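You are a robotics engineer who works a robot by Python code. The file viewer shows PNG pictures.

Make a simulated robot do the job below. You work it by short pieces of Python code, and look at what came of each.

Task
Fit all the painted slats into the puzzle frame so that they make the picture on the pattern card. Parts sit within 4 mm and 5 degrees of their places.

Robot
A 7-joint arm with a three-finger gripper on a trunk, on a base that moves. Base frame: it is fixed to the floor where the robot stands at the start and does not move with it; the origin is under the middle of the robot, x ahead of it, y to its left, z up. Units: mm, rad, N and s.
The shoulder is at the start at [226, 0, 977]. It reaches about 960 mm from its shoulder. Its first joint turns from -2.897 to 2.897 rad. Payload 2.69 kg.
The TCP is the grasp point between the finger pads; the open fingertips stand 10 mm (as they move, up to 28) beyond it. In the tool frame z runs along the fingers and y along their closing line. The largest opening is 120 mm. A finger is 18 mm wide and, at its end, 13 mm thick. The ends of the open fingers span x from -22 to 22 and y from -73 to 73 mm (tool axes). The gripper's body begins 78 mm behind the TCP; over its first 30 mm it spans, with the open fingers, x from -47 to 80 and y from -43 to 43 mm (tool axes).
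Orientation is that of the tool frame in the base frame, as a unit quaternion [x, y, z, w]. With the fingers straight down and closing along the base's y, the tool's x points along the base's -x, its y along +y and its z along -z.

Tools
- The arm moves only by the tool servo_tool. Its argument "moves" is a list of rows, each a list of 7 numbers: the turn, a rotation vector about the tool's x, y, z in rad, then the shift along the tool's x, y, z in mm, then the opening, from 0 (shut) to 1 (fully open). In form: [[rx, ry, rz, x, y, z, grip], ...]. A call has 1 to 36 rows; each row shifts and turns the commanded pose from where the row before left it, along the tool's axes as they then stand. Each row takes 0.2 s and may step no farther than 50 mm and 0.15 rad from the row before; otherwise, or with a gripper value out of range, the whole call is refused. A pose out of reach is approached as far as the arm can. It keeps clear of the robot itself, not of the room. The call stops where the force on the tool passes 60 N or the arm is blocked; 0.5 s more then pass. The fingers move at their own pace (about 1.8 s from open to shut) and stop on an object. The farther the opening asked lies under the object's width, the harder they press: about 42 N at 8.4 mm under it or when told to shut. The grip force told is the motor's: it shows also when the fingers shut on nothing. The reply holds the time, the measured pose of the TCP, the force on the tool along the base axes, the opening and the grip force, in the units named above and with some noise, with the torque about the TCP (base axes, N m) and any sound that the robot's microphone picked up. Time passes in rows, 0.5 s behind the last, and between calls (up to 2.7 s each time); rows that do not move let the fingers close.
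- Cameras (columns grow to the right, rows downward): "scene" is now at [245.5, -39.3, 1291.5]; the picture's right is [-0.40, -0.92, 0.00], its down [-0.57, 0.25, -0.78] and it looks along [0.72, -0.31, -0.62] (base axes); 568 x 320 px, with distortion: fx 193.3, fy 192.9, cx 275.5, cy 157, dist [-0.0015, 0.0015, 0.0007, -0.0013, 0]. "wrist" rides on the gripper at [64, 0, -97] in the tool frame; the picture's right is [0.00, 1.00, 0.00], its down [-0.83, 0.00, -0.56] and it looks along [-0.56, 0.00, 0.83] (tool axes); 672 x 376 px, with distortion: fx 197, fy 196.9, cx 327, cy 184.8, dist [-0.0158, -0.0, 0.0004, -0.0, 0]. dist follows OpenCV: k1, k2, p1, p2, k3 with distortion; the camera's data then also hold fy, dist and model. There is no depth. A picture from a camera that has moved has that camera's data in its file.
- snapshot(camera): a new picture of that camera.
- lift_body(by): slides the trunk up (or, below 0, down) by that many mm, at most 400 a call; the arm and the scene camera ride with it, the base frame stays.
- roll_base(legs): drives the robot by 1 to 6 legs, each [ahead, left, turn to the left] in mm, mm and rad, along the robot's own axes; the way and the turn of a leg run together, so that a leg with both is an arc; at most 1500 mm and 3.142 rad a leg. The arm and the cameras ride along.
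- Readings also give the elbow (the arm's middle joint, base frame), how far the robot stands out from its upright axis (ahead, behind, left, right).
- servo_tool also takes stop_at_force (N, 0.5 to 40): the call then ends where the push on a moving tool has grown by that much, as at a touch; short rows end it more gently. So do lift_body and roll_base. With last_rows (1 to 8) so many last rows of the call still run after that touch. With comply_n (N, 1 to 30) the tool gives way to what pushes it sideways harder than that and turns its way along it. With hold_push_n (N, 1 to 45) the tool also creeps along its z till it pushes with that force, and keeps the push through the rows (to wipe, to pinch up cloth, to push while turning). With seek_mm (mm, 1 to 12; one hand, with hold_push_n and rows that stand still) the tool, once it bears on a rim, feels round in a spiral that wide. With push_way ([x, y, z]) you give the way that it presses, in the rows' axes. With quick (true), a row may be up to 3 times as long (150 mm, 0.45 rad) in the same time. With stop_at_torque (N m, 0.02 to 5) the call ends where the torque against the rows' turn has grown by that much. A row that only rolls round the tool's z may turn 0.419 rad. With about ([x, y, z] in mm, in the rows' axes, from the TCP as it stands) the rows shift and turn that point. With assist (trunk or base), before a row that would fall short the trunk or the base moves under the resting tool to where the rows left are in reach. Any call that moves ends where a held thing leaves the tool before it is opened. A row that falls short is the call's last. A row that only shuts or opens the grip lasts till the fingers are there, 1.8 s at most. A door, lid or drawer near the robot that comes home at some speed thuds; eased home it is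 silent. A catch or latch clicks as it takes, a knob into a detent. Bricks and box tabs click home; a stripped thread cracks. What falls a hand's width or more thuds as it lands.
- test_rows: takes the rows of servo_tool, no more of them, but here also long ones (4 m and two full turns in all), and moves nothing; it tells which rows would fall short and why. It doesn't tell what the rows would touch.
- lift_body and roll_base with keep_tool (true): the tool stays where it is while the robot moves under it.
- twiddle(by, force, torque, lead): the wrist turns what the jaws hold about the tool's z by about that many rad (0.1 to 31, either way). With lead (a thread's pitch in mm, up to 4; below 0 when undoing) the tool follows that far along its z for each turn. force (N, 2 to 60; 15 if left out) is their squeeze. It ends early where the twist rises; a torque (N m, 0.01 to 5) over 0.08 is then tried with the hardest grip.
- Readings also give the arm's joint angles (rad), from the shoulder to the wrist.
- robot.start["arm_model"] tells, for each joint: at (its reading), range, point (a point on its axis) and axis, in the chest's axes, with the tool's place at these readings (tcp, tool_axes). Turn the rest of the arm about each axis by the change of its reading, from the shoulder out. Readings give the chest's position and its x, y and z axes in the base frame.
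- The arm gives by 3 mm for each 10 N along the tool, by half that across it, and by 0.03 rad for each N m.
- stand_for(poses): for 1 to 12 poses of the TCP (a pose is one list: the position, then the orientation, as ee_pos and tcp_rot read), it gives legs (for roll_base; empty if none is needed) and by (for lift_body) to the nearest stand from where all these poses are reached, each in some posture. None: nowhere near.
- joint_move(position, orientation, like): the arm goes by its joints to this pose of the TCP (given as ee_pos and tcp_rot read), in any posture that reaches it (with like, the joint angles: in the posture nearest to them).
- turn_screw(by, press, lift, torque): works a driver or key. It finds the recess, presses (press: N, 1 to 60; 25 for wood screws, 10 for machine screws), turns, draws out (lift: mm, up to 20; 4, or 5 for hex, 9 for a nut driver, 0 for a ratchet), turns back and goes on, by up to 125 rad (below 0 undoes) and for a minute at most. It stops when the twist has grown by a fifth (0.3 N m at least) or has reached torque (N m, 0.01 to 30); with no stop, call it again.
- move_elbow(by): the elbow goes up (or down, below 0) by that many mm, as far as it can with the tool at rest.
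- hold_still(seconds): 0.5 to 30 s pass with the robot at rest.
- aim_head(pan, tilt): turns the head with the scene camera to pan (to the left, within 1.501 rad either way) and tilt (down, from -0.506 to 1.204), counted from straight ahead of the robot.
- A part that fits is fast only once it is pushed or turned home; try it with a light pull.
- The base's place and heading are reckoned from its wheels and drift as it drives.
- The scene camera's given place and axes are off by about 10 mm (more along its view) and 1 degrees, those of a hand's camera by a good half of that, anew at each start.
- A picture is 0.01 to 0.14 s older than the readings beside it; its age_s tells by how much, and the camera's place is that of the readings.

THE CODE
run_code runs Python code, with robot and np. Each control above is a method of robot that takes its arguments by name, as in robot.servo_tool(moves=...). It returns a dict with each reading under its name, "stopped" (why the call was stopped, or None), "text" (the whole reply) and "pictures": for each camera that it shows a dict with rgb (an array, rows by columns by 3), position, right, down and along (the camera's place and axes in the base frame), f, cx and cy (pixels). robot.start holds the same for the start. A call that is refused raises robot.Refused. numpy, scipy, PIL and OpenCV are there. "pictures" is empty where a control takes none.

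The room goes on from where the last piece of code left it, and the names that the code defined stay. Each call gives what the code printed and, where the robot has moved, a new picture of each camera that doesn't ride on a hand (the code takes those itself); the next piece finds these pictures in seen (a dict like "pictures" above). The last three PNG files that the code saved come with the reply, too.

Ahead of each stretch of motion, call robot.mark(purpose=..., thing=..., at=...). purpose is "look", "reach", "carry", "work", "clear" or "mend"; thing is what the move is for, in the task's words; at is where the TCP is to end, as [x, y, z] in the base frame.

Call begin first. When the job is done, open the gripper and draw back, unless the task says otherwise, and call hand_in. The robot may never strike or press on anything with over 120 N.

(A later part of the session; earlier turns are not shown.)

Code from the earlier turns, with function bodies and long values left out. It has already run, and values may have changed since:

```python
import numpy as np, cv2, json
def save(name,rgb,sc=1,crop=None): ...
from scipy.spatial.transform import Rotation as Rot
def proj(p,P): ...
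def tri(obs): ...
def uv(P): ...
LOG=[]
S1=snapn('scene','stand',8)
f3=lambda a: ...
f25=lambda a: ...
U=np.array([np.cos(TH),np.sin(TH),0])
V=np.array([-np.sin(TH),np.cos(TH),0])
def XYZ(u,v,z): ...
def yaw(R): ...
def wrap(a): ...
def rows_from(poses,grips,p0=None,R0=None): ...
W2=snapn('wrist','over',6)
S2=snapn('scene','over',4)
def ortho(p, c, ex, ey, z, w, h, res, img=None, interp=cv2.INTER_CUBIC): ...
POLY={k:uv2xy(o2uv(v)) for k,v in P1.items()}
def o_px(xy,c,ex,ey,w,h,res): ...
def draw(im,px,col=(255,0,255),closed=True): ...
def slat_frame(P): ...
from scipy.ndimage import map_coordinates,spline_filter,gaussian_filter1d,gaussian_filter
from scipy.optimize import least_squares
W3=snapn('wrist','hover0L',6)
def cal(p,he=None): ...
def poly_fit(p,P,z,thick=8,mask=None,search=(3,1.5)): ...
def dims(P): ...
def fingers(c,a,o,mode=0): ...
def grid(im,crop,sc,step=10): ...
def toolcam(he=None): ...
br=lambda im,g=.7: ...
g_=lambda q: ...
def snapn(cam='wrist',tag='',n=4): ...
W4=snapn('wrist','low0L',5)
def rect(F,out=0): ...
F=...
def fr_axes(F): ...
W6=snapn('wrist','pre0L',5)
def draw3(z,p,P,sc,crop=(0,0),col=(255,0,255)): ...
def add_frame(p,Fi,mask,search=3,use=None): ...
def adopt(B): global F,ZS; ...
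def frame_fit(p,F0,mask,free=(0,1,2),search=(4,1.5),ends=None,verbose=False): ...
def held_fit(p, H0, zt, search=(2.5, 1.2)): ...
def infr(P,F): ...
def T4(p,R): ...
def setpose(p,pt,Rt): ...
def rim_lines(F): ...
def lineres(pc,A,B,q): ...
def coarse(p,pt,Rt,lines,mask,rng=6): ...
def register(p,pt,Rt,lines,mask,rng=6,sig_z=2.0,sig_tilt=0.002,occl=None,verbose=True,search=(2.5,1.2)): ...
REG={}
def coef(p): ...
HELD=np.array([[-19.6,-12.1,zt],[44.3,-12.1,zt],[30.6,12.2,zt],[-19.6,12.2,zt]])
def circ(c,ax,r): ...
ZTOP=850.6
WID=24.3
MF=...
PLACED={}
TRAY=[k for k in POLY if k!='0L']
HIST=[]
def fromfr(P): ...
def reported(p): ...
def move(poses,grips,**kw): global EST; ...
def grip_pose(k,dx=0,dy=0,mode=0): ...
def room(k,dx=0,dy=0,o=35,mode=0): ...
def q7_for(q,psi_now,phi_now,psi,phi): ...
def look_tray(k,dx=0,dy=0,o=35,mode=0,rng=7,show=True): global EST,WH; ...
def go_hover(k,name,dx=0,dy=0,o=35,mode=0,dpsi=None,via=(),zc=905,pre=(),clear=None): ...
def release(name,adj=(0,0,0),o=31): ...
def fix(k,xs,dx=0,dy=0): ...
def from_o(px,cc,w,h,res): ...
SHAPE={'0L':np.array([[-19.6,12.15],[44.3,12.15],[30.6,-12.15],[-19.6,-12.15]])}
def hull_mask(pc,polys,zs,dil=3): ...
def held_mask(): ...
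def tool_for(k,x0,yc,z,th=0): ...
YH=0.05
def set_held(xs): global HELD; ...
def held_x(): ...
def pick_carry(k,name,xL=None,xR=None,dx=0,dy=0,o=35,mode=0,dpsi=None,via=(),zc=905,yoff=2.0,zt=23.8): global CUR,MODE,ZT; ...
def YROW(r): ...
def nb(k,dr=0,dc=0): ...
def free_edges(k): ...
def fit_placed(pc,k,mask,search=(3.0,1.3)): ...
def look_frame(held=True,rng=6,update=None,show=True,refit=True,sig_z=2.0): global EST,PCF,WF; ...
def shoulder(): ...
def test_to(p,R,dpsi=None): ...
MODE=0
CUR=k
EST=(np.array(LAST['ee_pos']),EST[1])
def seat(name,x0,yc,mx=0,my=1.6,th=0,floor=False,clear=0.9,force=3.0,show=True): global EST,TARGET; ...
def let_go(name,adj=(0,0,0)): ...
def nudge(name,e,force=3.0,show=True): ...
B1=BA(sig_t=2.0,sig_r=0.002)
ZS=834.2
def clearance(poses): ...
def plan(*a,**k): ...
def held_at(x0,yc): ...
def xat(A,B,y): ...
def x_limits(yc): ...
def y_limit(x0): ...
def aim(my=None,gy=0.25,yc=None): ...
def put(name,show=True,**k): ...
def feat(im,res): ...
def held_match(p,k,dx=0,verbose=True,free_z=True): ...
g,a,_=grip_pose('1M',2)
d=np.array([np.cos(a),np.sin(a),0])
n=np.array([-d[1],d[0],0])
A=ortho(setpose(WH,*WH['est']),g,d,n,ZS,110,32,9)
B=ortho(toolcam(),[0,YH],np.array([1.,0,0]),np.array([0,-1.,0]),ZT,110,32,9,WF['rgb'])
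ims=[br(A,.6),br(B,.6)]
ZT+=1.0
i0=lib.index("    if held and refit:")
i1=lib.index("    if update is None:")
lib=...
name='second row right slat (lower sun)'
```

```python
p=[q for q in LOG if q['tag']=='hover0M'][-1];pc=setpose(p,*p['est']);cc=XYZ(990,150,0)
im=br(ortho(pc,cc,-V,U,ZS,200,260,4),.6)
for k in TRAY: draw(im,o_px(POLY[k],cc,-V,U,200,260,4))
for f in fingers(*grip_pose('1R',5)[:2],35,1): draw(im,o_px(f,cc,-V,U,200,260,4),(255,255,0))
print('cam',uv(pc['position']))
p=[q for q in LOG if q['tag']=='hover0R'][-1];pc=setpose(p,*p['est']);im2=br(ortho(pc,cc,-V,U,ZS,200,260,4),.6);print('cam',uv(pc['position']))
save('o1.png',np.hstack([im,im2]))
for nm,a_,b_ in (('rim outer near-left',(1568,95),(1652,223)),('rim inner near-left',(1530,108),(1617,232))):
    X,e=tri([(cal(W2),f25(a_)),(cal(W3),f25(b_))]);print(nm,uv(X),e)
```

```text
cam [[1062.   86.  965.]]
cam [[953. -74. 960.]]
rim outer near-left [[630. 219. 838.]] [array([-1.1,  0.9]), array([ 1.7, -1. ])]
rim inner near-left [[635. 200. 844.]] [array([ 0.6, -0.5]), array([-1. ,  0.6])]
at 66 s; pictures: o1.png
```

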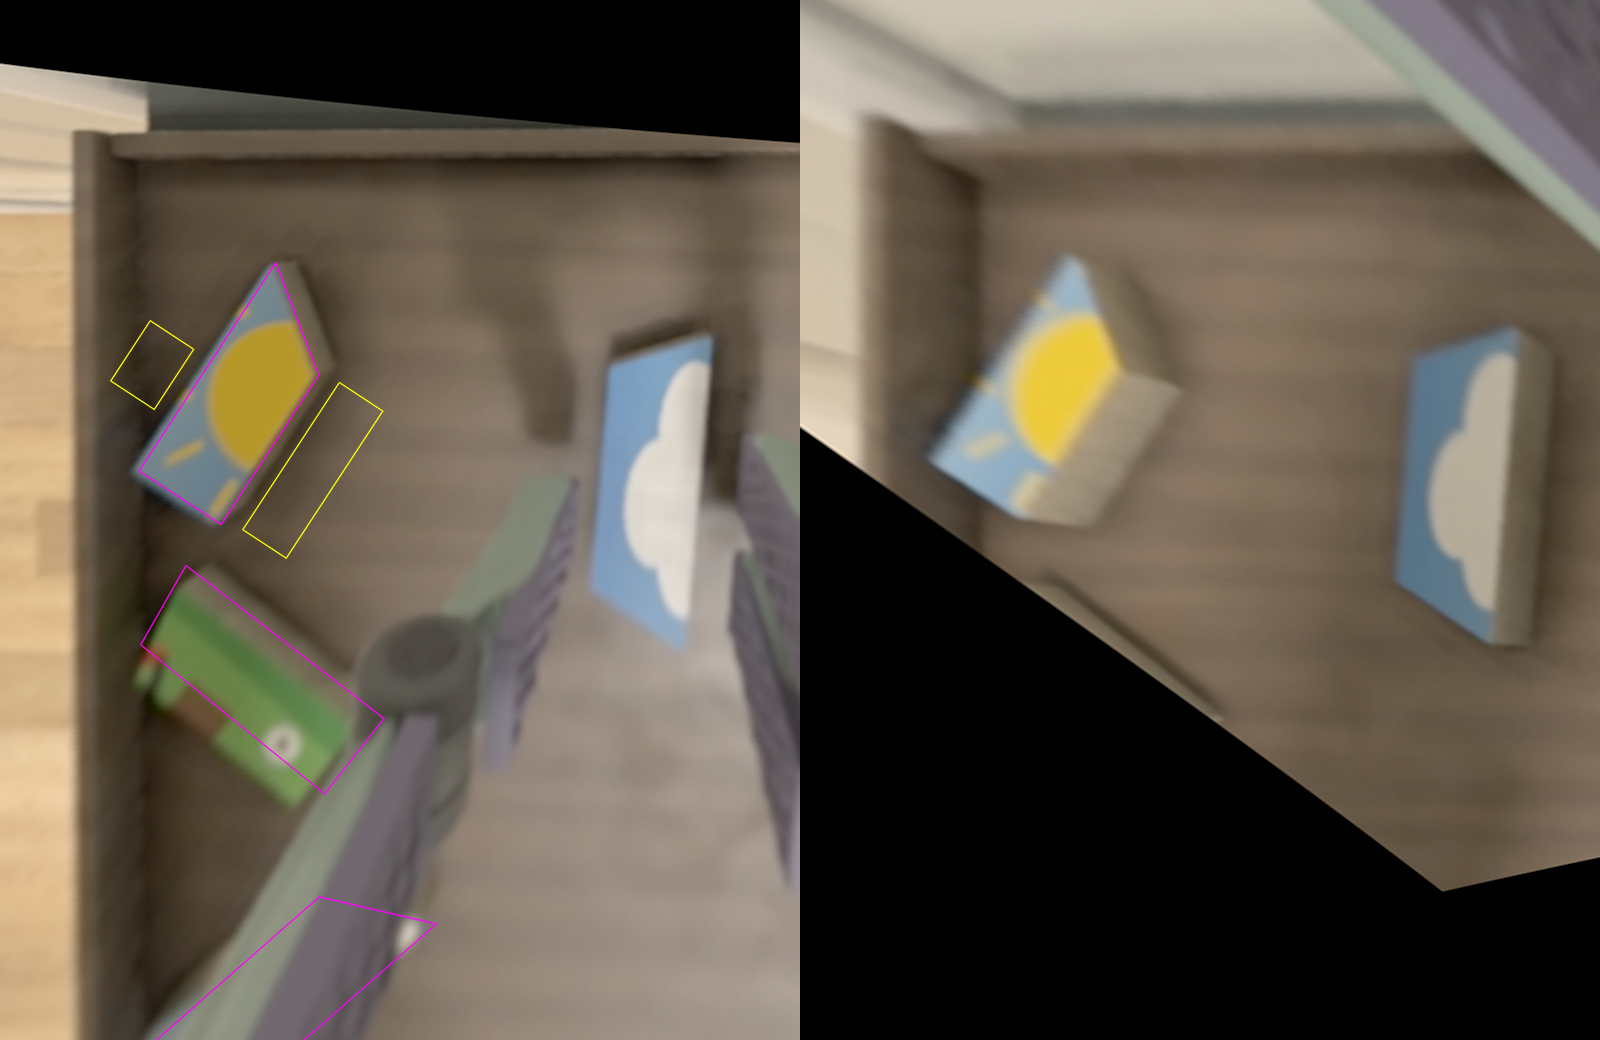

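```python
TRAYBOX=[640,1081,-266,224]
POLY['5L']=from_o([(295,810),(132,682),(186,580),(362,725)],cc,200,260,4)
g,a,R1=grip_pose('1R',-8);dp=wrap(yaw(R1)-yaw(EST[1]))%(2*np.pi);print(room('1R',dx=-8,o=32),dp)
go_hover('1R',name,dx=-8,o=32,dpsi=dp,via=[(950,-150,915)])
```

```text
[(2.9, 'left'), (20.3, 'back')] 3.8912178005262863
 path 30 {'card': 143, 'wall': 19, 'shelf': 55}
t 72.0 stop None ee [1037.9, -57.9, 877.1] F [0.2, 0.3, 0.3] open 31.5 grip 0.0 q [-0.915, 1.819, 1.782, 0.859, 1.246, 1.574, -2.487] elbow uv [ 664.  120. 1101.] chest [283.9, -207.7, 1017.7]
1R arrive err [-4.5 -1.3  1.9] [ 0.001 -0.002  0.007] moved [ 0.9 -0.8] score 8.2 x [-15.6  28.4  28.6 -32.9] w 24.1 24.5 [1.2, 1.2, 0.7, 1.6]
 room [(3.5, 'left'), (19.2, 'back')]
at 72 s; pictures: scene, hover.png
```

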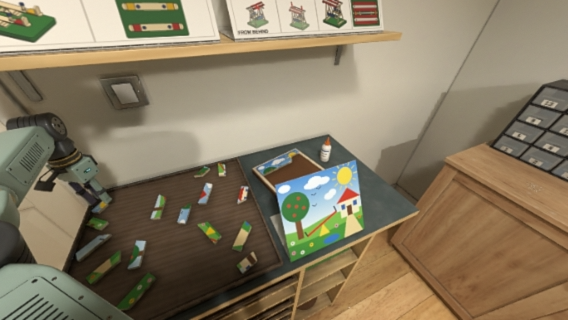

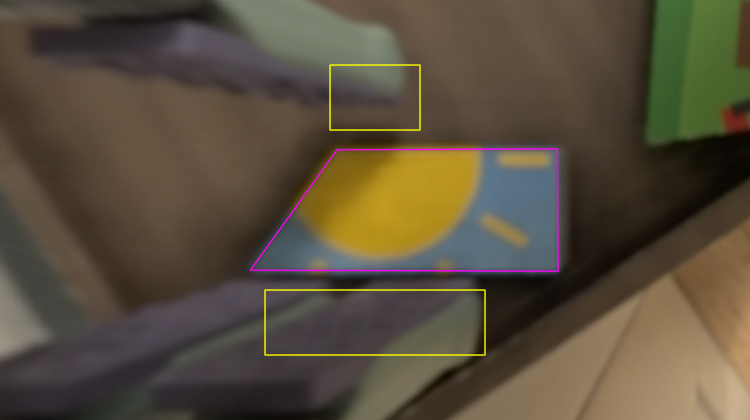

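```python
g,a,R1=grip_pose('1R',-8);dp=-(wrap(yaw(R1)-(F[2]+np.pi))%(2*np.pi))
pick_carry('1R',name,xR=F[4]-1.5,dx=-8.5,o=31.5,dpsi=dp,via=[(950,-150,915)],yoff=4.5,zt=23.4)
aim()
```

```text
path 30 {'card': 144, 'wall': 17, 'shelf': 55}
t 73.6 stop None ee [1043.0, -57.4, 858.5] F [-0.6, 0.0, 0.3] open 24.4 grip 12.5 q [-0.899, 1.792, 1.796, 0.84, 1.262, 1.552, -2.473] elbow uv [ 670.  120. 1089.] chest [283.9, -207.6, 1017.6]
t 80.1 stop None ee [844.2, -695.1, 890.8] F [0.1, 0.0, -0.8] open 24.4 grip 12.3 q [0.044, 1.758, 1.569, 1.012, 1.421, 1.674, 0.264] elbow uv [ 776. -186. 1082.] chest [283.8, -207.6, 1017.7]
 reg [ 0.34  2.53 -0.96] [ 0.0003  0.0003 -0.0008] o0:0.0,-0.0 o1:0.0,0.0 i1:0.1,-0.0 o2:-0.0,0.2 i2:0.0,0.0 o3:-0.2,-0.1 i3:-0.1,-0.1
 vs plan [-2.56 -1.6   0.44] [ 0.0041 -0.0028 -0.0016] vs reported [-0.9  2.5 -1. ]
 held: near end -0.55 (q 0.9) far end 1.27 (q 0.3) sides [-12.4 -11.4  12.3  11.4]
 paint match [-0.25  0.07  0.77] sd [0.14 0.04 0.3 ]
   1L d [-0.   -0.07 -0.  ] [2] [[0.9, 25.3], [72.2, 25.1], [84.1, 49.3], [1.0, 49.6]]
   1M d [-0.    0.58  0.  ] [2] [[72.7, 25.5], [154.5, 25.7], [136.0, 50.0], [84.7, 49.8]]
 held at [[151.2, 27.7], [195.3, 27.6], [195.3, 51.9], [133.9, 52.0]] bottom over tops 4.8
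 aim x0 162.20 yc 37.15 limits 161.81 162.9 ymin 36.90 entry x 160.83 158.76 162.9
at 80 s; pictures: scene, frame.png
```

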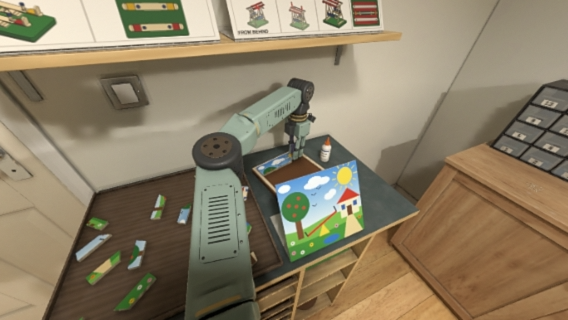

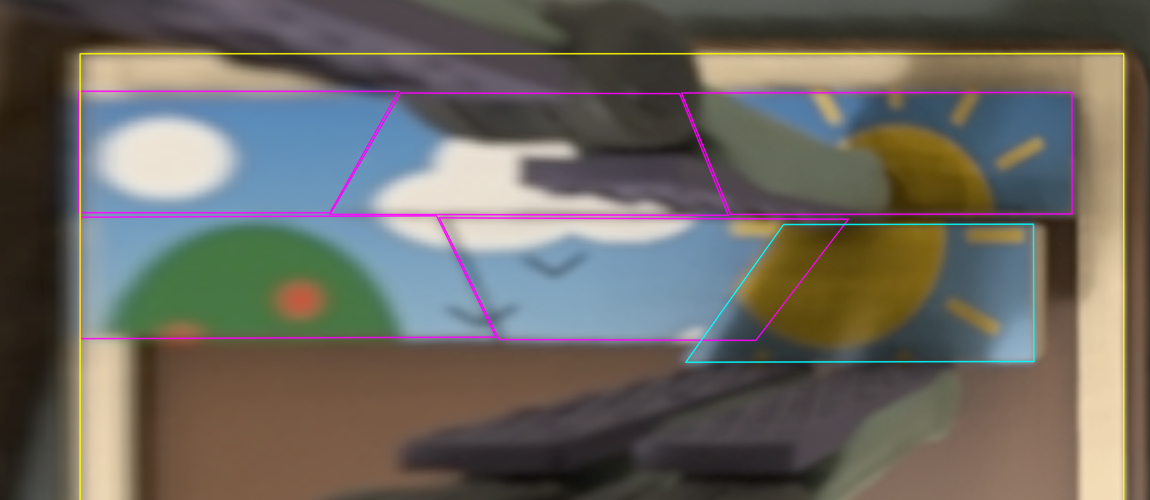

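```python
lib='''
TEX=globals().get('TEX',{})
def keep_tex(k,pc,P,z,xs):
    # picture of slat k in its own coordinates (those of SHAPE[k])
    c,a=slat_frame(P);d=np.array([np.cos(a),np.sin(a),0]);n=np.array([-d[1],d[0],0]);g=c+d[:2]*(dims(P)[:,0]-xs).mean()
    TEX[k]=ortho(pc,g,d,n,z,120,32,3,pc['f32'])
def paint_fit(pc,k,mask,prior=(1.5,1.5,.02),z=None):
    z=ZTOP if z is None else z
    res=3;w,h=120,32;P=fromfr(PLACED[k]);c,a=slat_frame(P);d=np.array([np.cos(a),np.sin(a)]);g=c+d*(dims(P)[:,0]-SHAPE[k][:,0]).mean()
    def view(x,img,interp=cv2.INTER_CUBIC):
        d=np.array([np.cos(a+x[2]/40),np.sin(a+x[2]/40),0]);n=np.array([-d[1],d[0],0]);return ortho(pc,g+x[0]*d[:2]+x[1]*n[:2],d,n,z,w,h,res,img,interp)
    m=np.zeros((h*res,w*res),np.uint8);cv2.fillPoly(m,[np.round(o_px(SHAPE[k],[0,0],np.array([1,0]),np.array([0,1]),w,h,res)).astype(np.int32)],1)
    ok=(~mask).astype(np.float32);ok[:4]=0;ok[-4:]=0;ok[:,:4]=0;ok[:,-4:]=0
    m=cv2.erode(m*(view(np.zeros(3),ok,cv2.INTER_LINEAR)>.9).astype(np.uint8),np.ones((15,15),np.uint8))>0
    if m.sum()<1500: return None
    X=np.r_[g,z];mmpx=1/np.linalg.svd(np.c_[proj(pc,X+[1,0,0])[0]-proj(pc,X)[0],proj(pc,X+[0,1,0])[0]-proj(pc,X)[0]])[1].mean()
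    sb=np.sqrt(max((1.25*mmpx)**2-.85**2,.01));T=feat(gaussian_filter(TEX[k],(sb*res,sb*res,0)),res)
    def rr(x):
        D=feat(view(x,pc['f32']),res)[m]-T[m];D=D-np.median(D,0);return np.r_[D.ravel()/.05/(9*mmpx),x/[prior[0],prior[1],prior[2]*40]]
    s=least_squares(lambda x:rr(x-10),np.full(3,10.),loss='cauchy',f_scale=.2/mmpx,diff_step=.015,max_nfev=15);x=s.x-10;sd=np.sqrt(np.diag(np.linalg.inv(s.jac.T@s.jac)))
    d=np.array([np.cos(a+x[2]/40),np.sin(a+x[2]/40)]);n=np.array([-d[1],d[0]])
    return infr(g+x[0]*d+x[1]*n+SHAPE[k][:,:1]*d+SHAPE[k][:,1:]*n,F),x,sd
def paint_all(keys,pc=None,mask=None,adopt=False):
    pc=PCF if pc is None else pc;mask=(MF|held_mask()) if mask is None else mask
    for k in keys:
        o=paint_fit(pc,k,mask)
        if o is None: continue
        print('  paint',k,'dx %.2f dy %.2f turn %.1f deg'%(o[1][0],-o[1][1],np.degrees(o[1][2]/40)),'sd',o[2].round(2))
        if adopt and o[2][0]<.35: PLACED[k][:,0]+=o[1][0]
'''
open('lib11.py','w').write(lib);exec(lib)
HOV={}
for p in LOG:
    if p['tag'].startswith('hover') and 'est' in p: HOV[p['tag'][5:]]=p
for k,p in HOV.items(): keep_tex(k,setpose(p,*p['est']),POLY[k],833.5 if k in('0R','0M') else 834.2,SHAPE[k][:,0])
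P,_=poly_fit(cal(W4),POLY['0L'],833.3,10,None,(2,1.2));keep_tex('0L',cal(W4),P,833.3,SHAPE['0L'][:,0])
paint_all(list(PLACED))
```

```text
paint 0L dx 1.15 dy 0.72 turn -1.6 deg sd [0.25 0.13 0.87]
  paint 0R dx 0.17 dy -0.11 turn -0.2 deg sd [0.04 0.05 0.11]
  paint 0M dx -0.59 dy -1.56 turn 4.5 deg sd [0.78 1.15 1.89]
  paint 1L dx 1.07 dy 0.10 turn -0.4 deg sd [0.15 0.08 0.26]
  paint 1M dx 1.30 dy 0.19 turn -1.0 deg sd [0.36 0.15 0.34]
at 80 s; pictures: none, as the robot has not moved
```

```python
keep_tex('1R',setpose(WH,*WH['est']),POLY['1R'],ZS,SHAPE['1R'][:,0])
PLACED['1M'][:,0]+=.7
e=put(name)
paint_all(['1L','1M','0R'])
```

```text
aim x0 162.20 yc 37.15 limits 162.51 162.9 ymin 36.90 entry x 161.18 159.46 162.9
t 82.1 stop stopped in row 8: the force on the tool changed by as much as was asked; the commanded pose now lies on the row's line, as far along as the tool got ee [844.1, -696.1, 880.0] F [0.3, 0.0, -0.6] open 24.4 grip 12.8 q [0.042, 1.742, 1.574, 1.018, 1.426, 1.655, 0.26] elbow uv [ 779. -188. 1074.] chest [283.9, -207.6, 1017.7]
  !! ["stopped in row 8: the force on the tool changed by as much as was asked; the commanded pose now lies on the row's line, as far along as the tool got"]
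 reg [-3.32  1.02 -0.49] [-0.0038  0.0013  0.0019] o0:0.0,0.1 o1:-0.0,0.0 i1:0.1,-0.1 o2:-0.0,0.1 i2:-0.0,-0.0 o3:-0.4,-0.3 i3:-0.0,-0.1
 vs plan [-1.04  3.31  0.49] [-0.0013  0.0038 -0.0019] vs reported [-0.6  1.6 -0.3]
 held at [[153.9, 28.1], [198.0, 28.0], [198.1, 52.3], [136.6, 52.4]] bottom over tops -6.5
 to go (tool) [ 1.05 -3.31 -0.49] turn -0.0019 of 9 rows
  paint 1L dx 1.14 dy -0.05 turn -0.3 deg sd [0.15 0.08 0.25]
  paint 1M dx 0.71 dy -0.18 turn -0.2 deg sd [0.32 0.12 0.27]
  paint 0R dx 0.31 dy 0.28 turn 0.1 deg sd [0.04 0.05 0.11]
at 82 s; pictures: scene, frame.png
```

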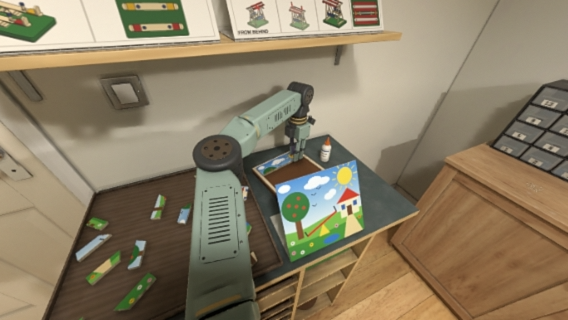

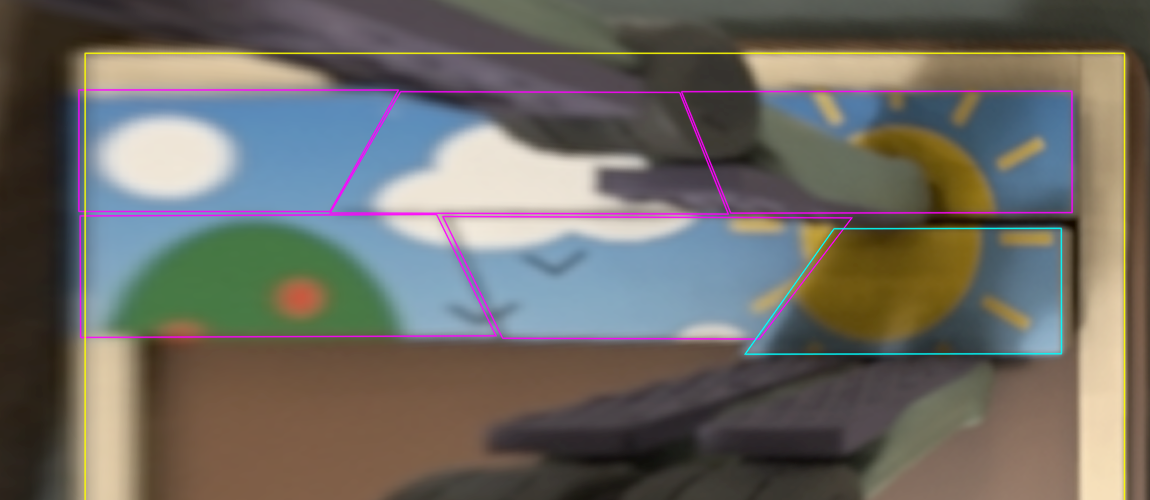

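```python
TARGET=(TARGET[0]+[0,0,.5],TARGET[1])
pt,R=TARGET;p0=EST[0];robot.mark(purpose='carry',thing=name,at=pt.tolist())
q1=p0+EST[1]@[.6,-.6,-1.0]
move([(q1,R),(q1+(pt-q1)*.4,R),(q1+(pt-q1)*.75,R),(pt,R)],21.5,stop_at_force=4)
look_frame(rng=3,refit=False,update=[]);print((EST[1].T@(pt-EST[0])).round(2));paint_all(['1L','1M','0R'])
```

```text
t 83.2 stop None ee [847.7, -696.7, 880.3] F [0.4, 0.0, -0.7] open 24.4 grip 12.1 q [0.049, 1.74, 1.576, 0.998, 1.428, 1.656, 0.272] elbow uv [ 777. -189. 1081.] chest [283.9, -207.6, 1017.7]
 reg [ 0.07  0.77 -0.78] [-0.0041  0.0011  0.0019] o0:-0.0,0.1 o1:0.0,0.0 i1:0.1,0.0 o2:-0.0,0.0 i2:-0.0,-0.0 o3:-0.2,-0.3 i3:-0.0,-0.0
 vs plan [-0.77 -0.07  0.78] [-0.0012  0.0041 -0.0019] vs reported [-1.2  1.1 -1.3]
 held at [[154.2, 24.7], [198.3, 24.6], [198.3, 48.9], [136.9, 49.1]] bottom over tops -6.2
[ 0.77  0.07 -0.77]
  paint 1L dx 1.15 dy -0.08 turn -0.4 deg sd [0.15 0.08 0.26]
  paint 1M dx -0.53 dy -0.96 turn -0.6 deg sd [0.26 0.07 0.15]
  paint 0R dx 0.29 dy -0.04 turn -0.2 deg sd [0.04 0.12 0.21]
at 83 s; pictures: scene, frame.png
```

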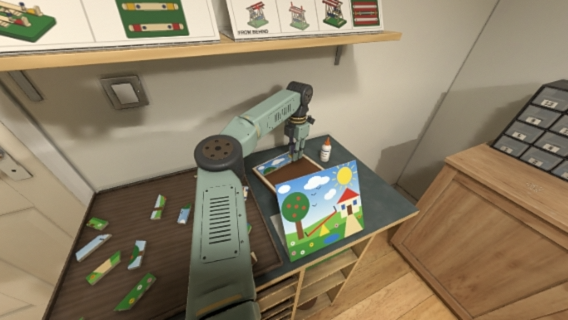

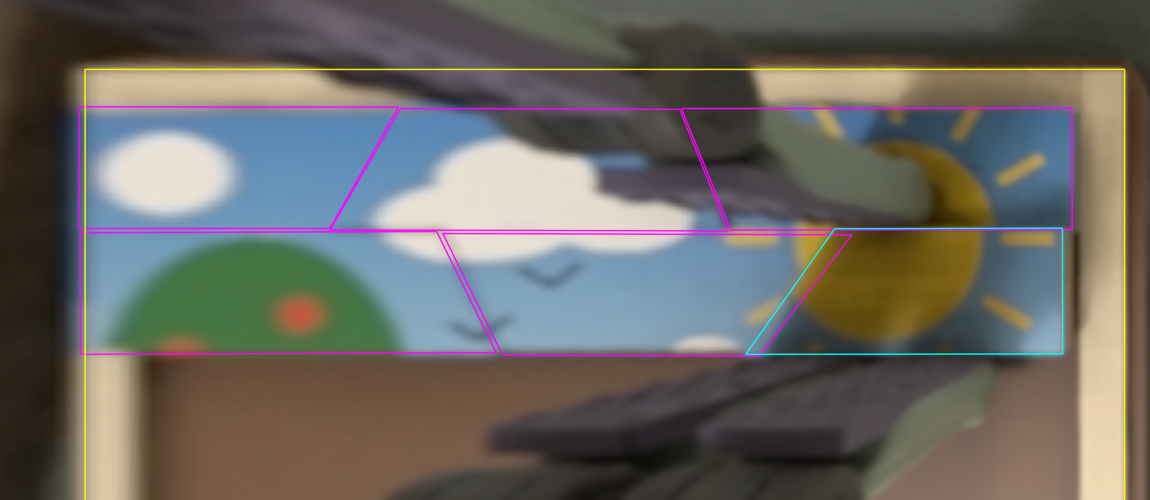

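```python
PLACED['1M']+=[-.9,-.6]
let_go(name,(0.5,0.1,-0.3))
# head camera correction from points known in 3D
pts3=[];px=[]
for k,i,q in (('6L',2,(381,830)),('6L',3,(478,733)),('6M',0,(291,850)),('6R',3,(757,598)),('4R',3,(779,679)),('1M',1,(677,663)),('5M',1,(616,606)),('2R',3,(640,497)),('1R',3,(352,533)),('3M',0,(262,685)),('1L',2,(596,668))):
    pts3.append(np.r_[B1['POLY'].get(k,POLY[k])[i],834]);px.append(f3(q))
for i,q in ((0,(770,460)),(1,(895,404))): pts3.append(np.r_[rect(F,F[6])[i],F[3]]);px.append(f3(q))
pts3+=[XYZ(740,-293,1004),XYZ(743,-538,1003)];px+=[f3((845,477)),f3((1079,416))]
s_=least_squares(lambda x:np.r_[(proj(cal(S2,x),pts3)-px).ravel(),x[3:]/15],np.zeros(6),loss='soft_l1',x_scale=[.01]*3+[5]*3);HS=s_.x;print(HS.round(4),s_.fun[:-3].std())
def hand_view(S,crop,sc):
    L=S['last'];pt=np.array(L['ee_pos']);Rt=Rot.from_quat(L['tcp_rot']).as_matrix();p=cal(S,HS)
    z=cv2.resize(br(S['rgb'])[crop[1]:crop[3],crop[0]:crop[2]],None,fx=sc,fy=sc,interpolation=cv2.INTER_CUBIC);o=L['opening']/2
    for zz in(-78,-108): draw3(z,p,np.array([(-47,-43,zz),(47,-43,zz),(47,43,zz),(-47,43,zz)])@Rt.T+pt,sc,crop,(255,0,255))
    draw3(z,p,np.array([(-25,43,-78),(25,43,-78),(25,43,-130),(-25,43,-130)])@Rt.T+pt,sc,crop,(0,255,255))
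    zt_=10 if o>50 else 28
    draw3(z,p,np.array([(-22,o,zt_),(22,o,zt_),(22,o+13,zt_),(-22,o+13,zt_)])@Rt.T+pt,sc,crop,(255,255,0))
    return z
save('o1.png',hand_view(S1,(330,70,540,250),6))
```

```text
t 83.9 stop None ee [848.1, -698.1, 880.2] F [0.0, -0.1, 0.0] open 30.9 grip 0.1 q [0.058, 1.742, 1.58, 0.988, 1.428, 1.663, 0.281] elbow uv [ 779. -190. 1079.] chest [283.9, -207.6, 1017.7]
[ 1.6000e-03 -9.8000e-03 -1.3000e-02 -6.5610e+00 -6.7837e+00 -6.2937e+00] 0.5987326494772929
at 84 s; pictures: scene, o1.png
```

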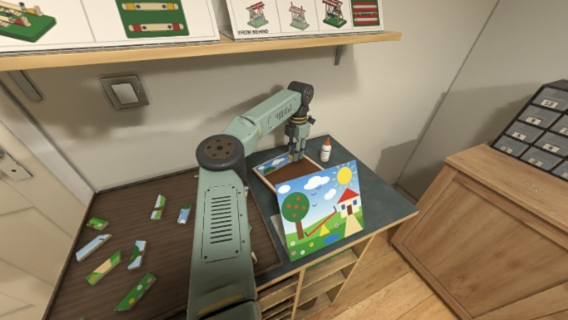

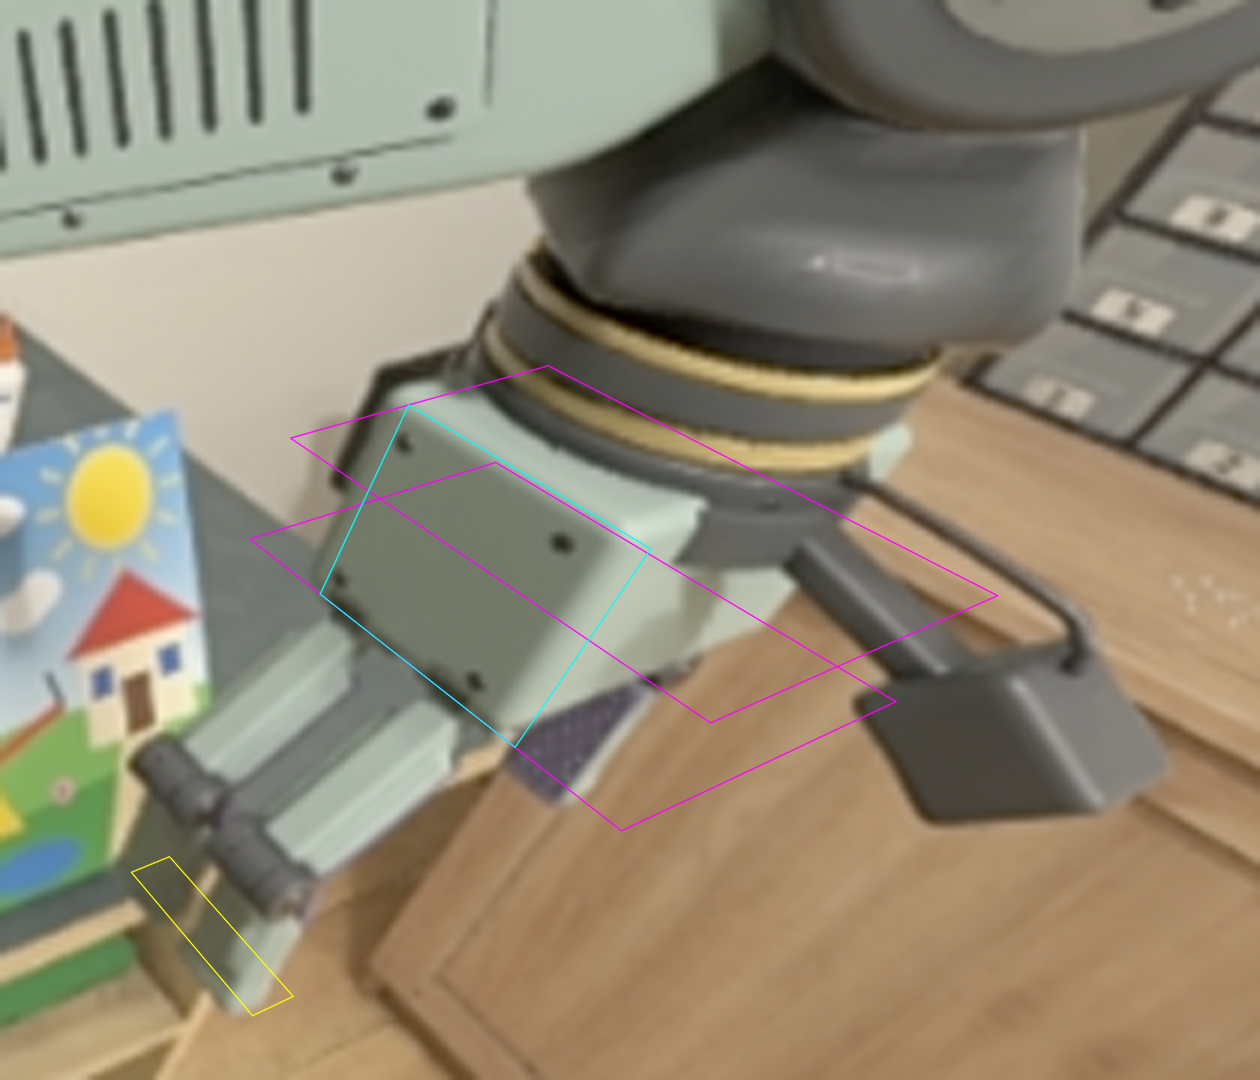

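```python
h0=HOV['0R'];ps=[cal(W2),cal(W3),setpose(h0,*h0['est']),setpose(W6,*REG['pre0L',id(W6)][:2])]+[setpose(h[2],*h[2]['est']) for h in HIST[1:2]]
def wall_view(p,u,w=260,h=90,res=3):
    xs=(np.arange(w*res)+.5)/res;ys=(np.arange(h*res)+.5)/res;X,Y=np.meshgrid(xs,ys);P=u*U+(-130-X)[...,None]*V+(885-Y)[...,None]*np.array([0,0,1.])
    q=proj(p,P.reshape(-1,3)).reshape(X.shape+(2,)).astype(np.float32);im=cv2.remap(p['rgb'],q[...,0],q[...,1],cv2.INTER_CUBIC).astype(np.float32).mean(2)
    return np.clip(128+(im/(gaussian_filter(im,25)+1)-1)*900,0,255).astype(np.uint8)
save('o1.png',np.vstack([np.hstack([wall_view(p,u) for u in (1110,1125)]) for p in ps[:4]]))
print([uv(p['position']) for p in ps])
```

```text
[array([[ 655.,  -94., 1088.]]), array([[631., -32., 992.]]), array([[953., -74., 960.]]), array([[ 993., -407.,  982.]]), array([[1012., -468.,  963.]])]
at 84 s; pictures: o1.png
```

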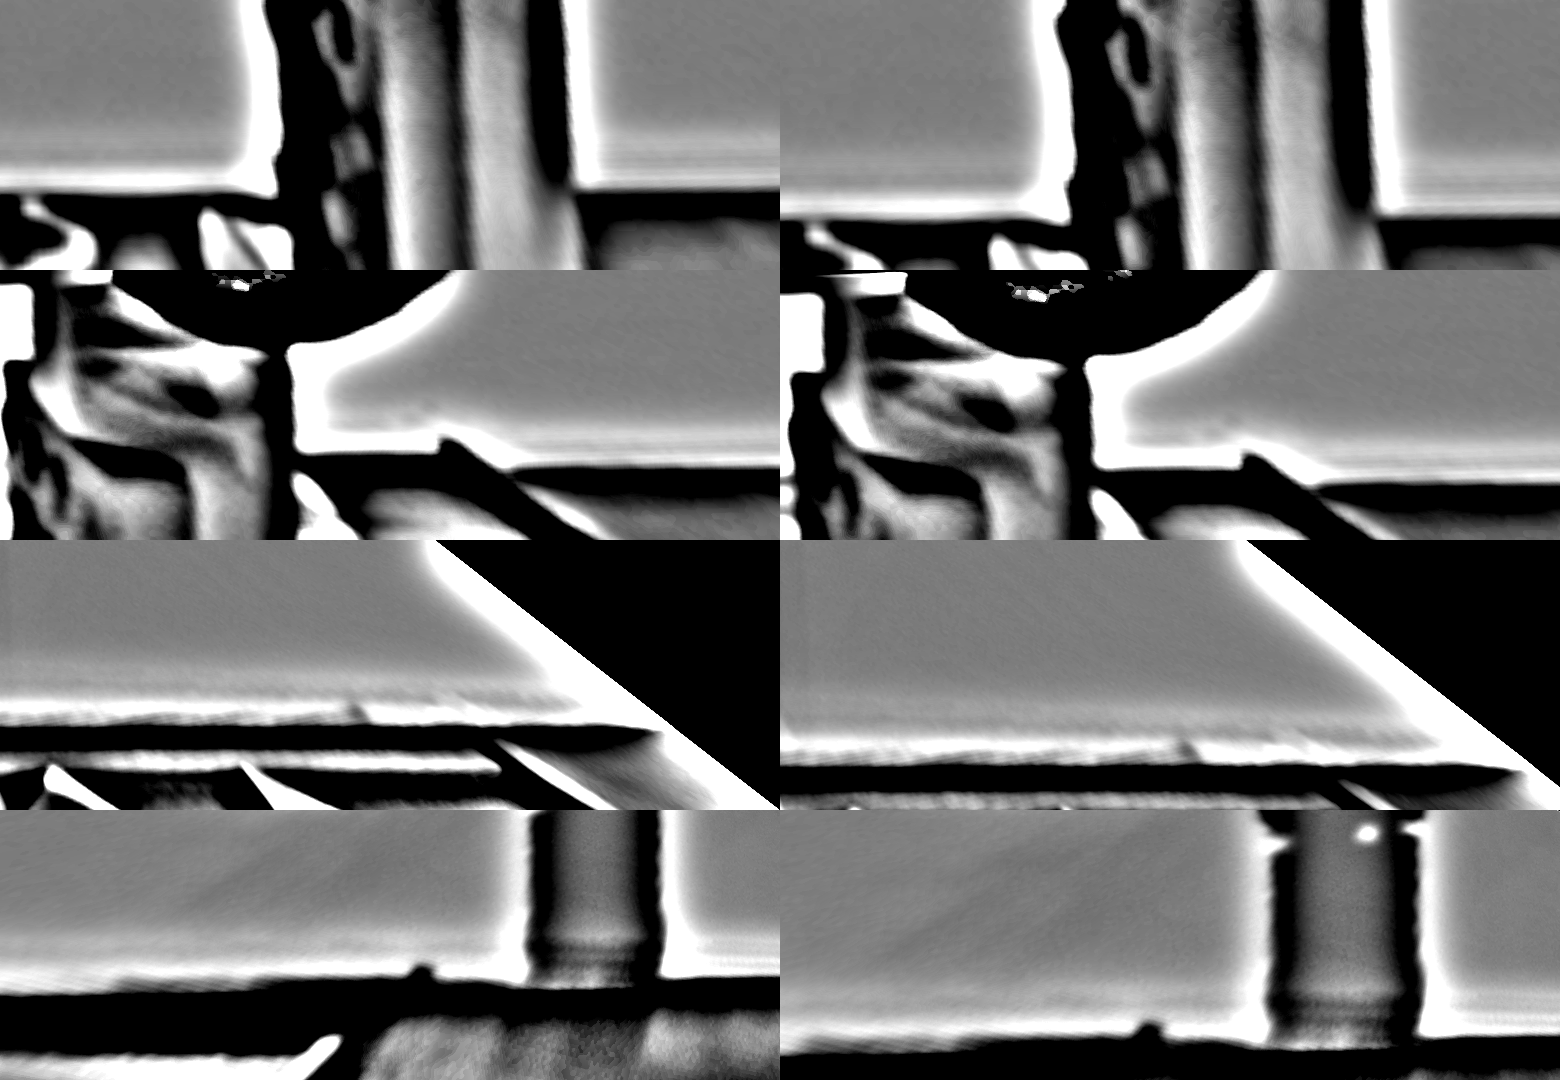

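```python
HP=np.array([(x,y,z) for x in(-27,25) for y in(-44,44) for z in(-78,-132)]+[(-47,y,z) for y in(-24,24) for z in(-95,-132)]+[(x,y,z) for x in(55,88) for y in(-18,18) for z in(-80,-120)]+[(x,y,z) for x in(-22,22) for y in(-45,45) for z in(-40,0)]+[(x,y,34) for x in(-45,45) for y in(-13,13)]+[(51*np.cos(a),51*np.sin(a),z) for a in np.arange(0,6.28,.26) for z in(-200,-270)],float)
lib=open('lib8.py').read();src=lib[lib.index('def clearance'):lib.index('_plan=')].replace('1110-u.max()','1117-u.max()');exec(src)
lib=open('lib4.py').read();src=lib[lib.index('def go_hover'):lib.index('def release')].replace('clear=None):','span=(14,10)):').replace('rot_span=(14,10)','rot_span=span');exec(src)
lib=open('lib5.py').read().replace("yoff=2.0,zt=23.8):","yoff=3.0,zt=23.5,span=(16,10)):").replace("rot_span=(16,10)","rot_span=span").replace("set_held(xs)\n    p1=","set_held(xs);keep_tex(k,setpose(WH,*WH['est']),POLY[k],ZS,xs)\n    p1=");open('lib5.py','w').write(lib);exec(lib)
def put(name,show=True,**k):
    x0,yc,mx,my=aim(**k);return seat(name,x0+(-.3*np.sign(mx) if my<3 else 0),yc-.2,mx+(.3*np.sign(mx) if my<3 else 0),my+.2,clear=.9,show=show)
for dx in (3,5,7): print(dx,room('2L',dx=dx,o=32),uv(np.r_[grip_pose('2L',dx)[0],0]))
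```

```text
3 [(-9.8, 'back'), (33.1, '4M')] [[1055. -121.    0.]]
5 [(-8.4, 'back'), (34.4, '4M')] [[1053. -119.    0.]]
7 [(-7.1, 'back'), (34.2, '2R')] [[1052. -118.    0.]]
at 84 s; pictures: none, as the robot has not moved
```

```python
name='third row left slat (apples)';MINC=10
g,a,R1=grip_pose('2L',17);dp=wrap(yaw(R1)-yaw(EST[1]))%(2*np.pi);print(dp,room('2L',dx=17,o=31))
go_hover('2L',name,dx=17,o=31,dpsi=dp,via=[(950,-330,915),(975,-170,915)],span=(14,45))
pc=setpose(WH,*WH['est']);cc=XYZ(1060,-140,0);im=br(ortho(pc,cc,-V,U,ZS,200,130,5),.6)
draw(im,o_px(POLY['2L'],cc,-V,U,200,130,5));draw(im,o_px(POLY['4M'],cc,-V,U,200,130,5))
for f in fingers(*grip_pose('2L',17)[:2],31,0): draw(im,o_px(f,cc,-V,U,200,130,5),(255,255,0))
save('o1.png',im);print(uv(pc['position']))
```

```text
3.6360855761209674 [(-0.0, 'back'), (28.3, '2R')]
 path 29 {'card': 136, 'wall': 20, 'shelf': 54}
t 90.2 stop None ee [993.1, -352.9, 877.9] F [-0.6, -0.7, -0.1] open 30.9 grip 0.0 q [-0.641, 1.871, 1.738, 1.222, 1.239, 1.529, -2.855] elbow uv [ 724.   41. 1121.] chest [284.5, -208.4, 1017.5]
2L arrive err [ 0.6 -5.5  2.5] [ 0.01 -0.   -0.  ] moved [-0.  -2.4] score 6.0 x [-27.4  13.4  31.3 -26.6] w 24.0 25.1 [0.7, 1.2, 0.9, 0.3]
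 room [(-0.4, 'back'), (28.4, '2R')]
[[999. -72. 965.]]
at 90 s; pictures: scene, hover.png, o1.png
```

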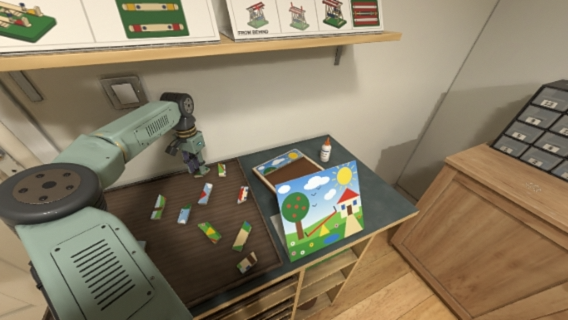

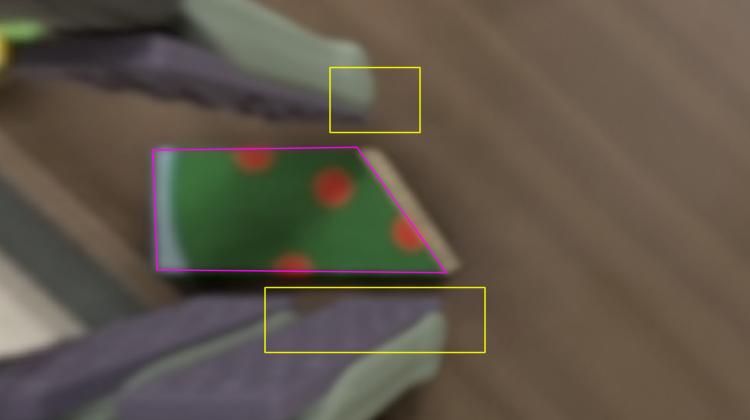

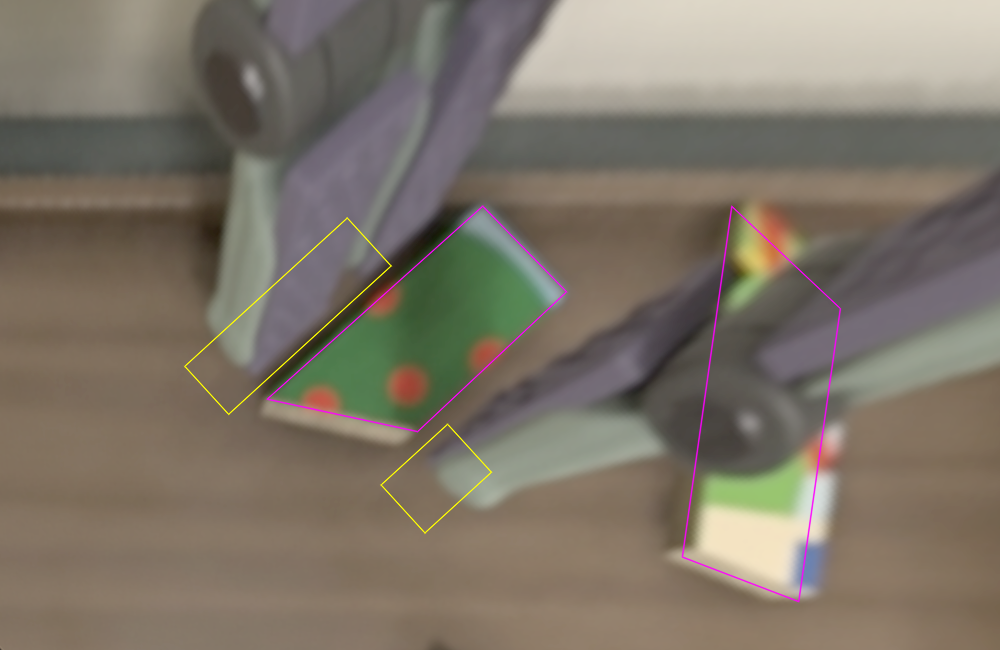

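```python
lib='''
def grip_only(k,name,dx=0,dy=0,o=35,mode=0,zt=23.5,force=4.0):
    global ZT,MODE,CUR,GDX
    g,a,R1=grip_pose(k,dx,dy,mode);ZT=zt;MODE=mode;CUR=k;GDX=dx;xs=dims(POLY[k])[:,0]-dx
    if k[1]=='L': xs[[0,3]]=xs[[0,3]].mean()
    if k[1]=='R': xs[[1,2]]=xs[[1,2]].mean()
    SHAPE[k]=np.c_[xs,np.array([1,1,-1,-1])*WID/2];set_held(xs);keep_tex(k,setpose(WH,*WH['est']),POLY[k],ZS,xs);p1=np.r_[g,ZS+zt]
    robot.mark(purpose='reach',thing=name,at=p1.tolist())
    r=move([(p1+[0,0,h],R1) for h in (13,9,6,3,0)],o,stop_at_force=force)
    if r['stopped']: return False
    r=move([(p1,R1)],21.5);p=snapn('wrist','grip'+k,4);coef(p);H,E=held_fit(p,HELD if mode==0 else HELD[[2,3,0,1]],ZT,(3,1.3));print(' in hand',H[:,:2].round(1).tolist(),'planned',HELD[:,0].round(1));held_match(p,k,dx)
    return 23<r['opening']<26.5
def carry(name,xL=None,xR=None,dpsi=None,via=(),zc=905,yoff=3.0,span=(16,10)):
    k=CUR;xs=SHAPE[k][:,0];x0=xL-xs[0] if xL is not None else xR-xs[1]
    p2,R2=tool_for(k,x0,YROW(int(k[0]))+yoff,ZTOP+6+10+ZT);p1,R1=EST
    poses=plan(p1,R1,[np.r_[p1[:2],zc]]+[XYZ(*v) for v in via]+[np.r_[p2[:2],zc+8],p2],R2,dpsi,rot_span=span)
    t=robot.test_rows(moves=rows_from(poses[:36],[.2]*36,*EST))['text']
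    if 'every row' not in t: print('NOT RUN',t);return False
    robot.mark(purpose='carry',thing=name,at=p2.tolist());r=move(poses,21.5)
    if k in TRAY: TRAY.remove(k)
    if not r['stopped']: look_frame()
'''
open('lib12.py','w').write(lib);exec(lib)
MINC=10
ok=grip_only('2L',name,dx=16.3,dy=0.8,o=31,zt=23.0);print(ok)
save('w.png',grid(br(LOG[-1]['rgb']),(260,120,420,260),5,20))
```

```text
t 91.6 stop None ee [992.0, -349.9, 857.6] F [-0.1, -0.5, -0.4] open 30.9 grip 0.1 q [-0.66, 1.847, 1.749, 1.251, 1.251, 1.491, -2.861] elbow uv [ 722.   49. 1110.] chest [284.5, -208.3, 1017.5]
t 92.1 stop None ee [991.9, -349.8, 857.6] F [-0.4, -0.1, 0.6] open 24.5 grip 13.1 q [-0.66, 1.847, 1.749, 1.25, 1.251, 1.491, -2.861] elbow uv [ 722.   49. 1110.] chest [284.5, -208.3, 1017.5]
  !! ['mean force: [-0.44, 0.08, 0.08]']
 in hand [[-44.6, -12.1], [-3.9, -12.7], [14.6, 12.9], [-43.8, 12.0]] planned [-43.3  -2.9  15.  -43.3]
 paint match [-1.11 -0.19  0.27] sd [0.15 0.04 0.2 ]
True
at 92 s; pictures: scene, w.png
```

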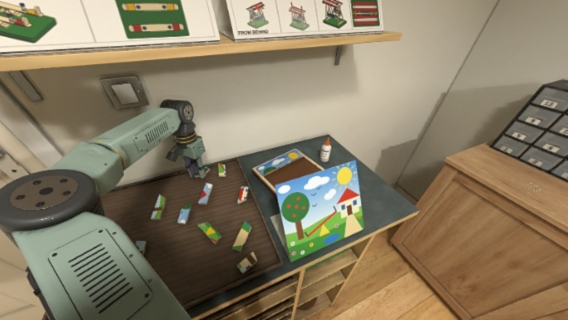

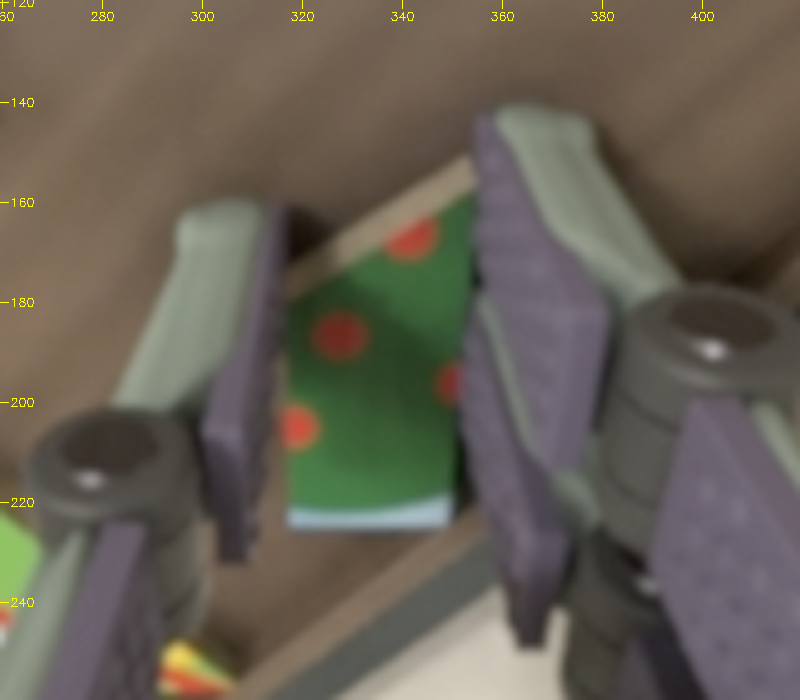

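```python
dp=-(wrap(yaw(EST[1])-(F[2]+np.pi))%(2*np.pi));set_held(SHAPE['2L'][:,0]-1.0)
carry(name,xL=3.5,dpsi=dp,via=[(975,-170,915),(945,-300,915)],span=(50,10));aim()
```

```text
path 29 {'card': 112, 'wall': 20, 'shelf': 55}
t 98.5 stop None ee [818.9, -578.1, 888.9] F [0.1, -0.8, 0.2] open 24.5 grip 12.2 q [-0.337, 1.728, 1.461, 1.531, 1.421, 1.684, 0.12] elbow uv [ 772.  -52. 1076.] chest [283.8, -207.5, 1019.3]
 reg [0.1 1.9 0.6] [-0.001   0.0001 -0.0036] o0:-0.1,0.0 o2:0.0,0.1 i2:0.2,-0.0 o3:-0.0,-0.1 i3:-0.1,0.0
 vs plan [-3.2  -0.69 -0.  ] [0.0014 0.003  0.0044] vs reported [-0.5  0.6  0.6]
 held: near end 0.69 (q 1.1) far end 0.08 (q 0.3) sides [-12.1 -12.1  13.2  11.8]
 paint match [-0.77 -0.29 -0.37] sd [0.18 0.04 0.24]
   1L d [ 0.   0.1 -0. ] [2] [[0.9, 25.5], [72.2, 25.1], [84.1, 49.4], [1.0, 49.8]]
   1M d [ 0.   -0.48 -0.  ] [2] [[72.5, 24.4], [154.3, 24.6], [135.8, 48.9], [84.5, 48.8]]
 held at [[-0.4, 51.8], [40.1, 52.0], [57.8, 76.3], [-0.5, 76.1]] bottom over tops 6.4
 aim x0 44.98 yc 62.17 limits 44.08 None ymin 61.92 entry x 45.78 44.08 None
at 98 s; pictures: scene, frame.png
```

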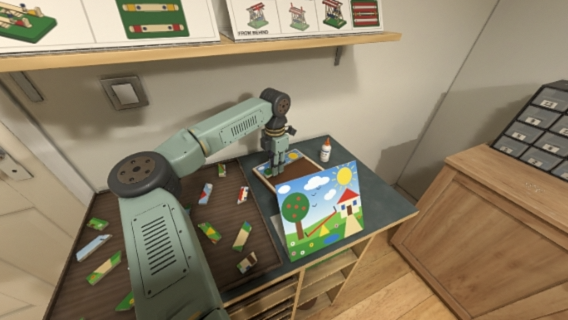

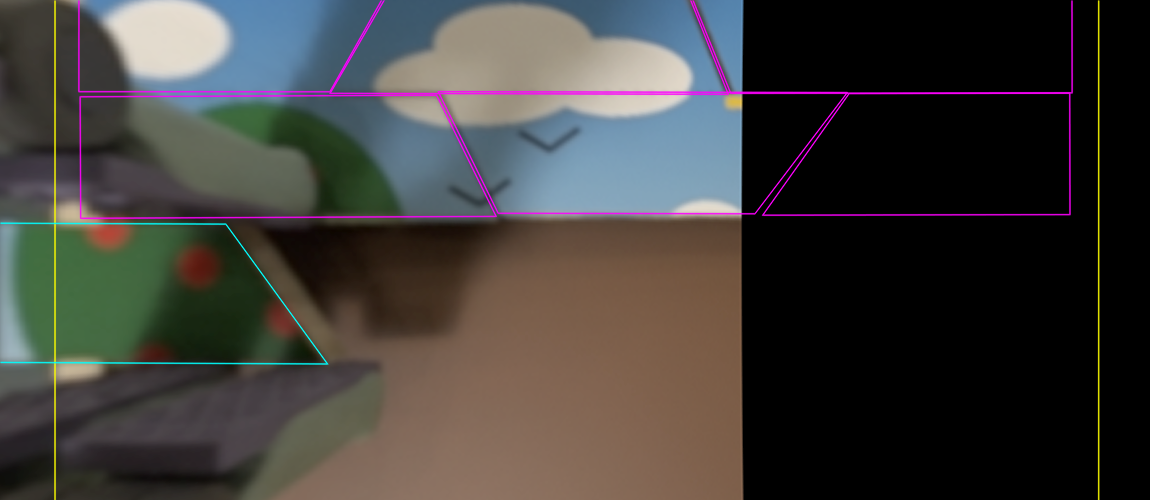

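```python
e=put(name)
```

```text
aim x0 44.98 yc 62.17 limits 44.08 None ymin 61.92 entry x 45.78 44.08 None
t 100.1 stop None ee [820.6, -578.0, 879.9] F [0.2, -0.4, -0.6] open 24.5 grip 12.8 q [-0.335, 1.716, 1.475, 1.529, 1.431, 1.67, 0.122] elbow uv [ 771.  -55. 1075.] chest [283.9, -207.5, 1019.3]
 reg [ 0.   -0.25  0.25] [-0.0014 -0.0001 -0.003 ] o0:-0.1,0.0 o2:0.0,-0.0 i2:0.1,-0.0 o3:-0.2,-0.0 i3:-0.2,0.0
 vs plan [ 0.25  0.   -0.25] [0.0001 0.0014 0.003 ] vs reported [-0.2 -0.1 -0.2]
 held at [[0.9, 49.7], [41.4, 49.8], [59.1, 74.2], [0.8, 74.0]] bottom over tops -3.7
 to go (tool) [-0.25  0.    0.25] turn 0.0030 of 7 rows
at 100 s; pictures: scene, frame.png
```

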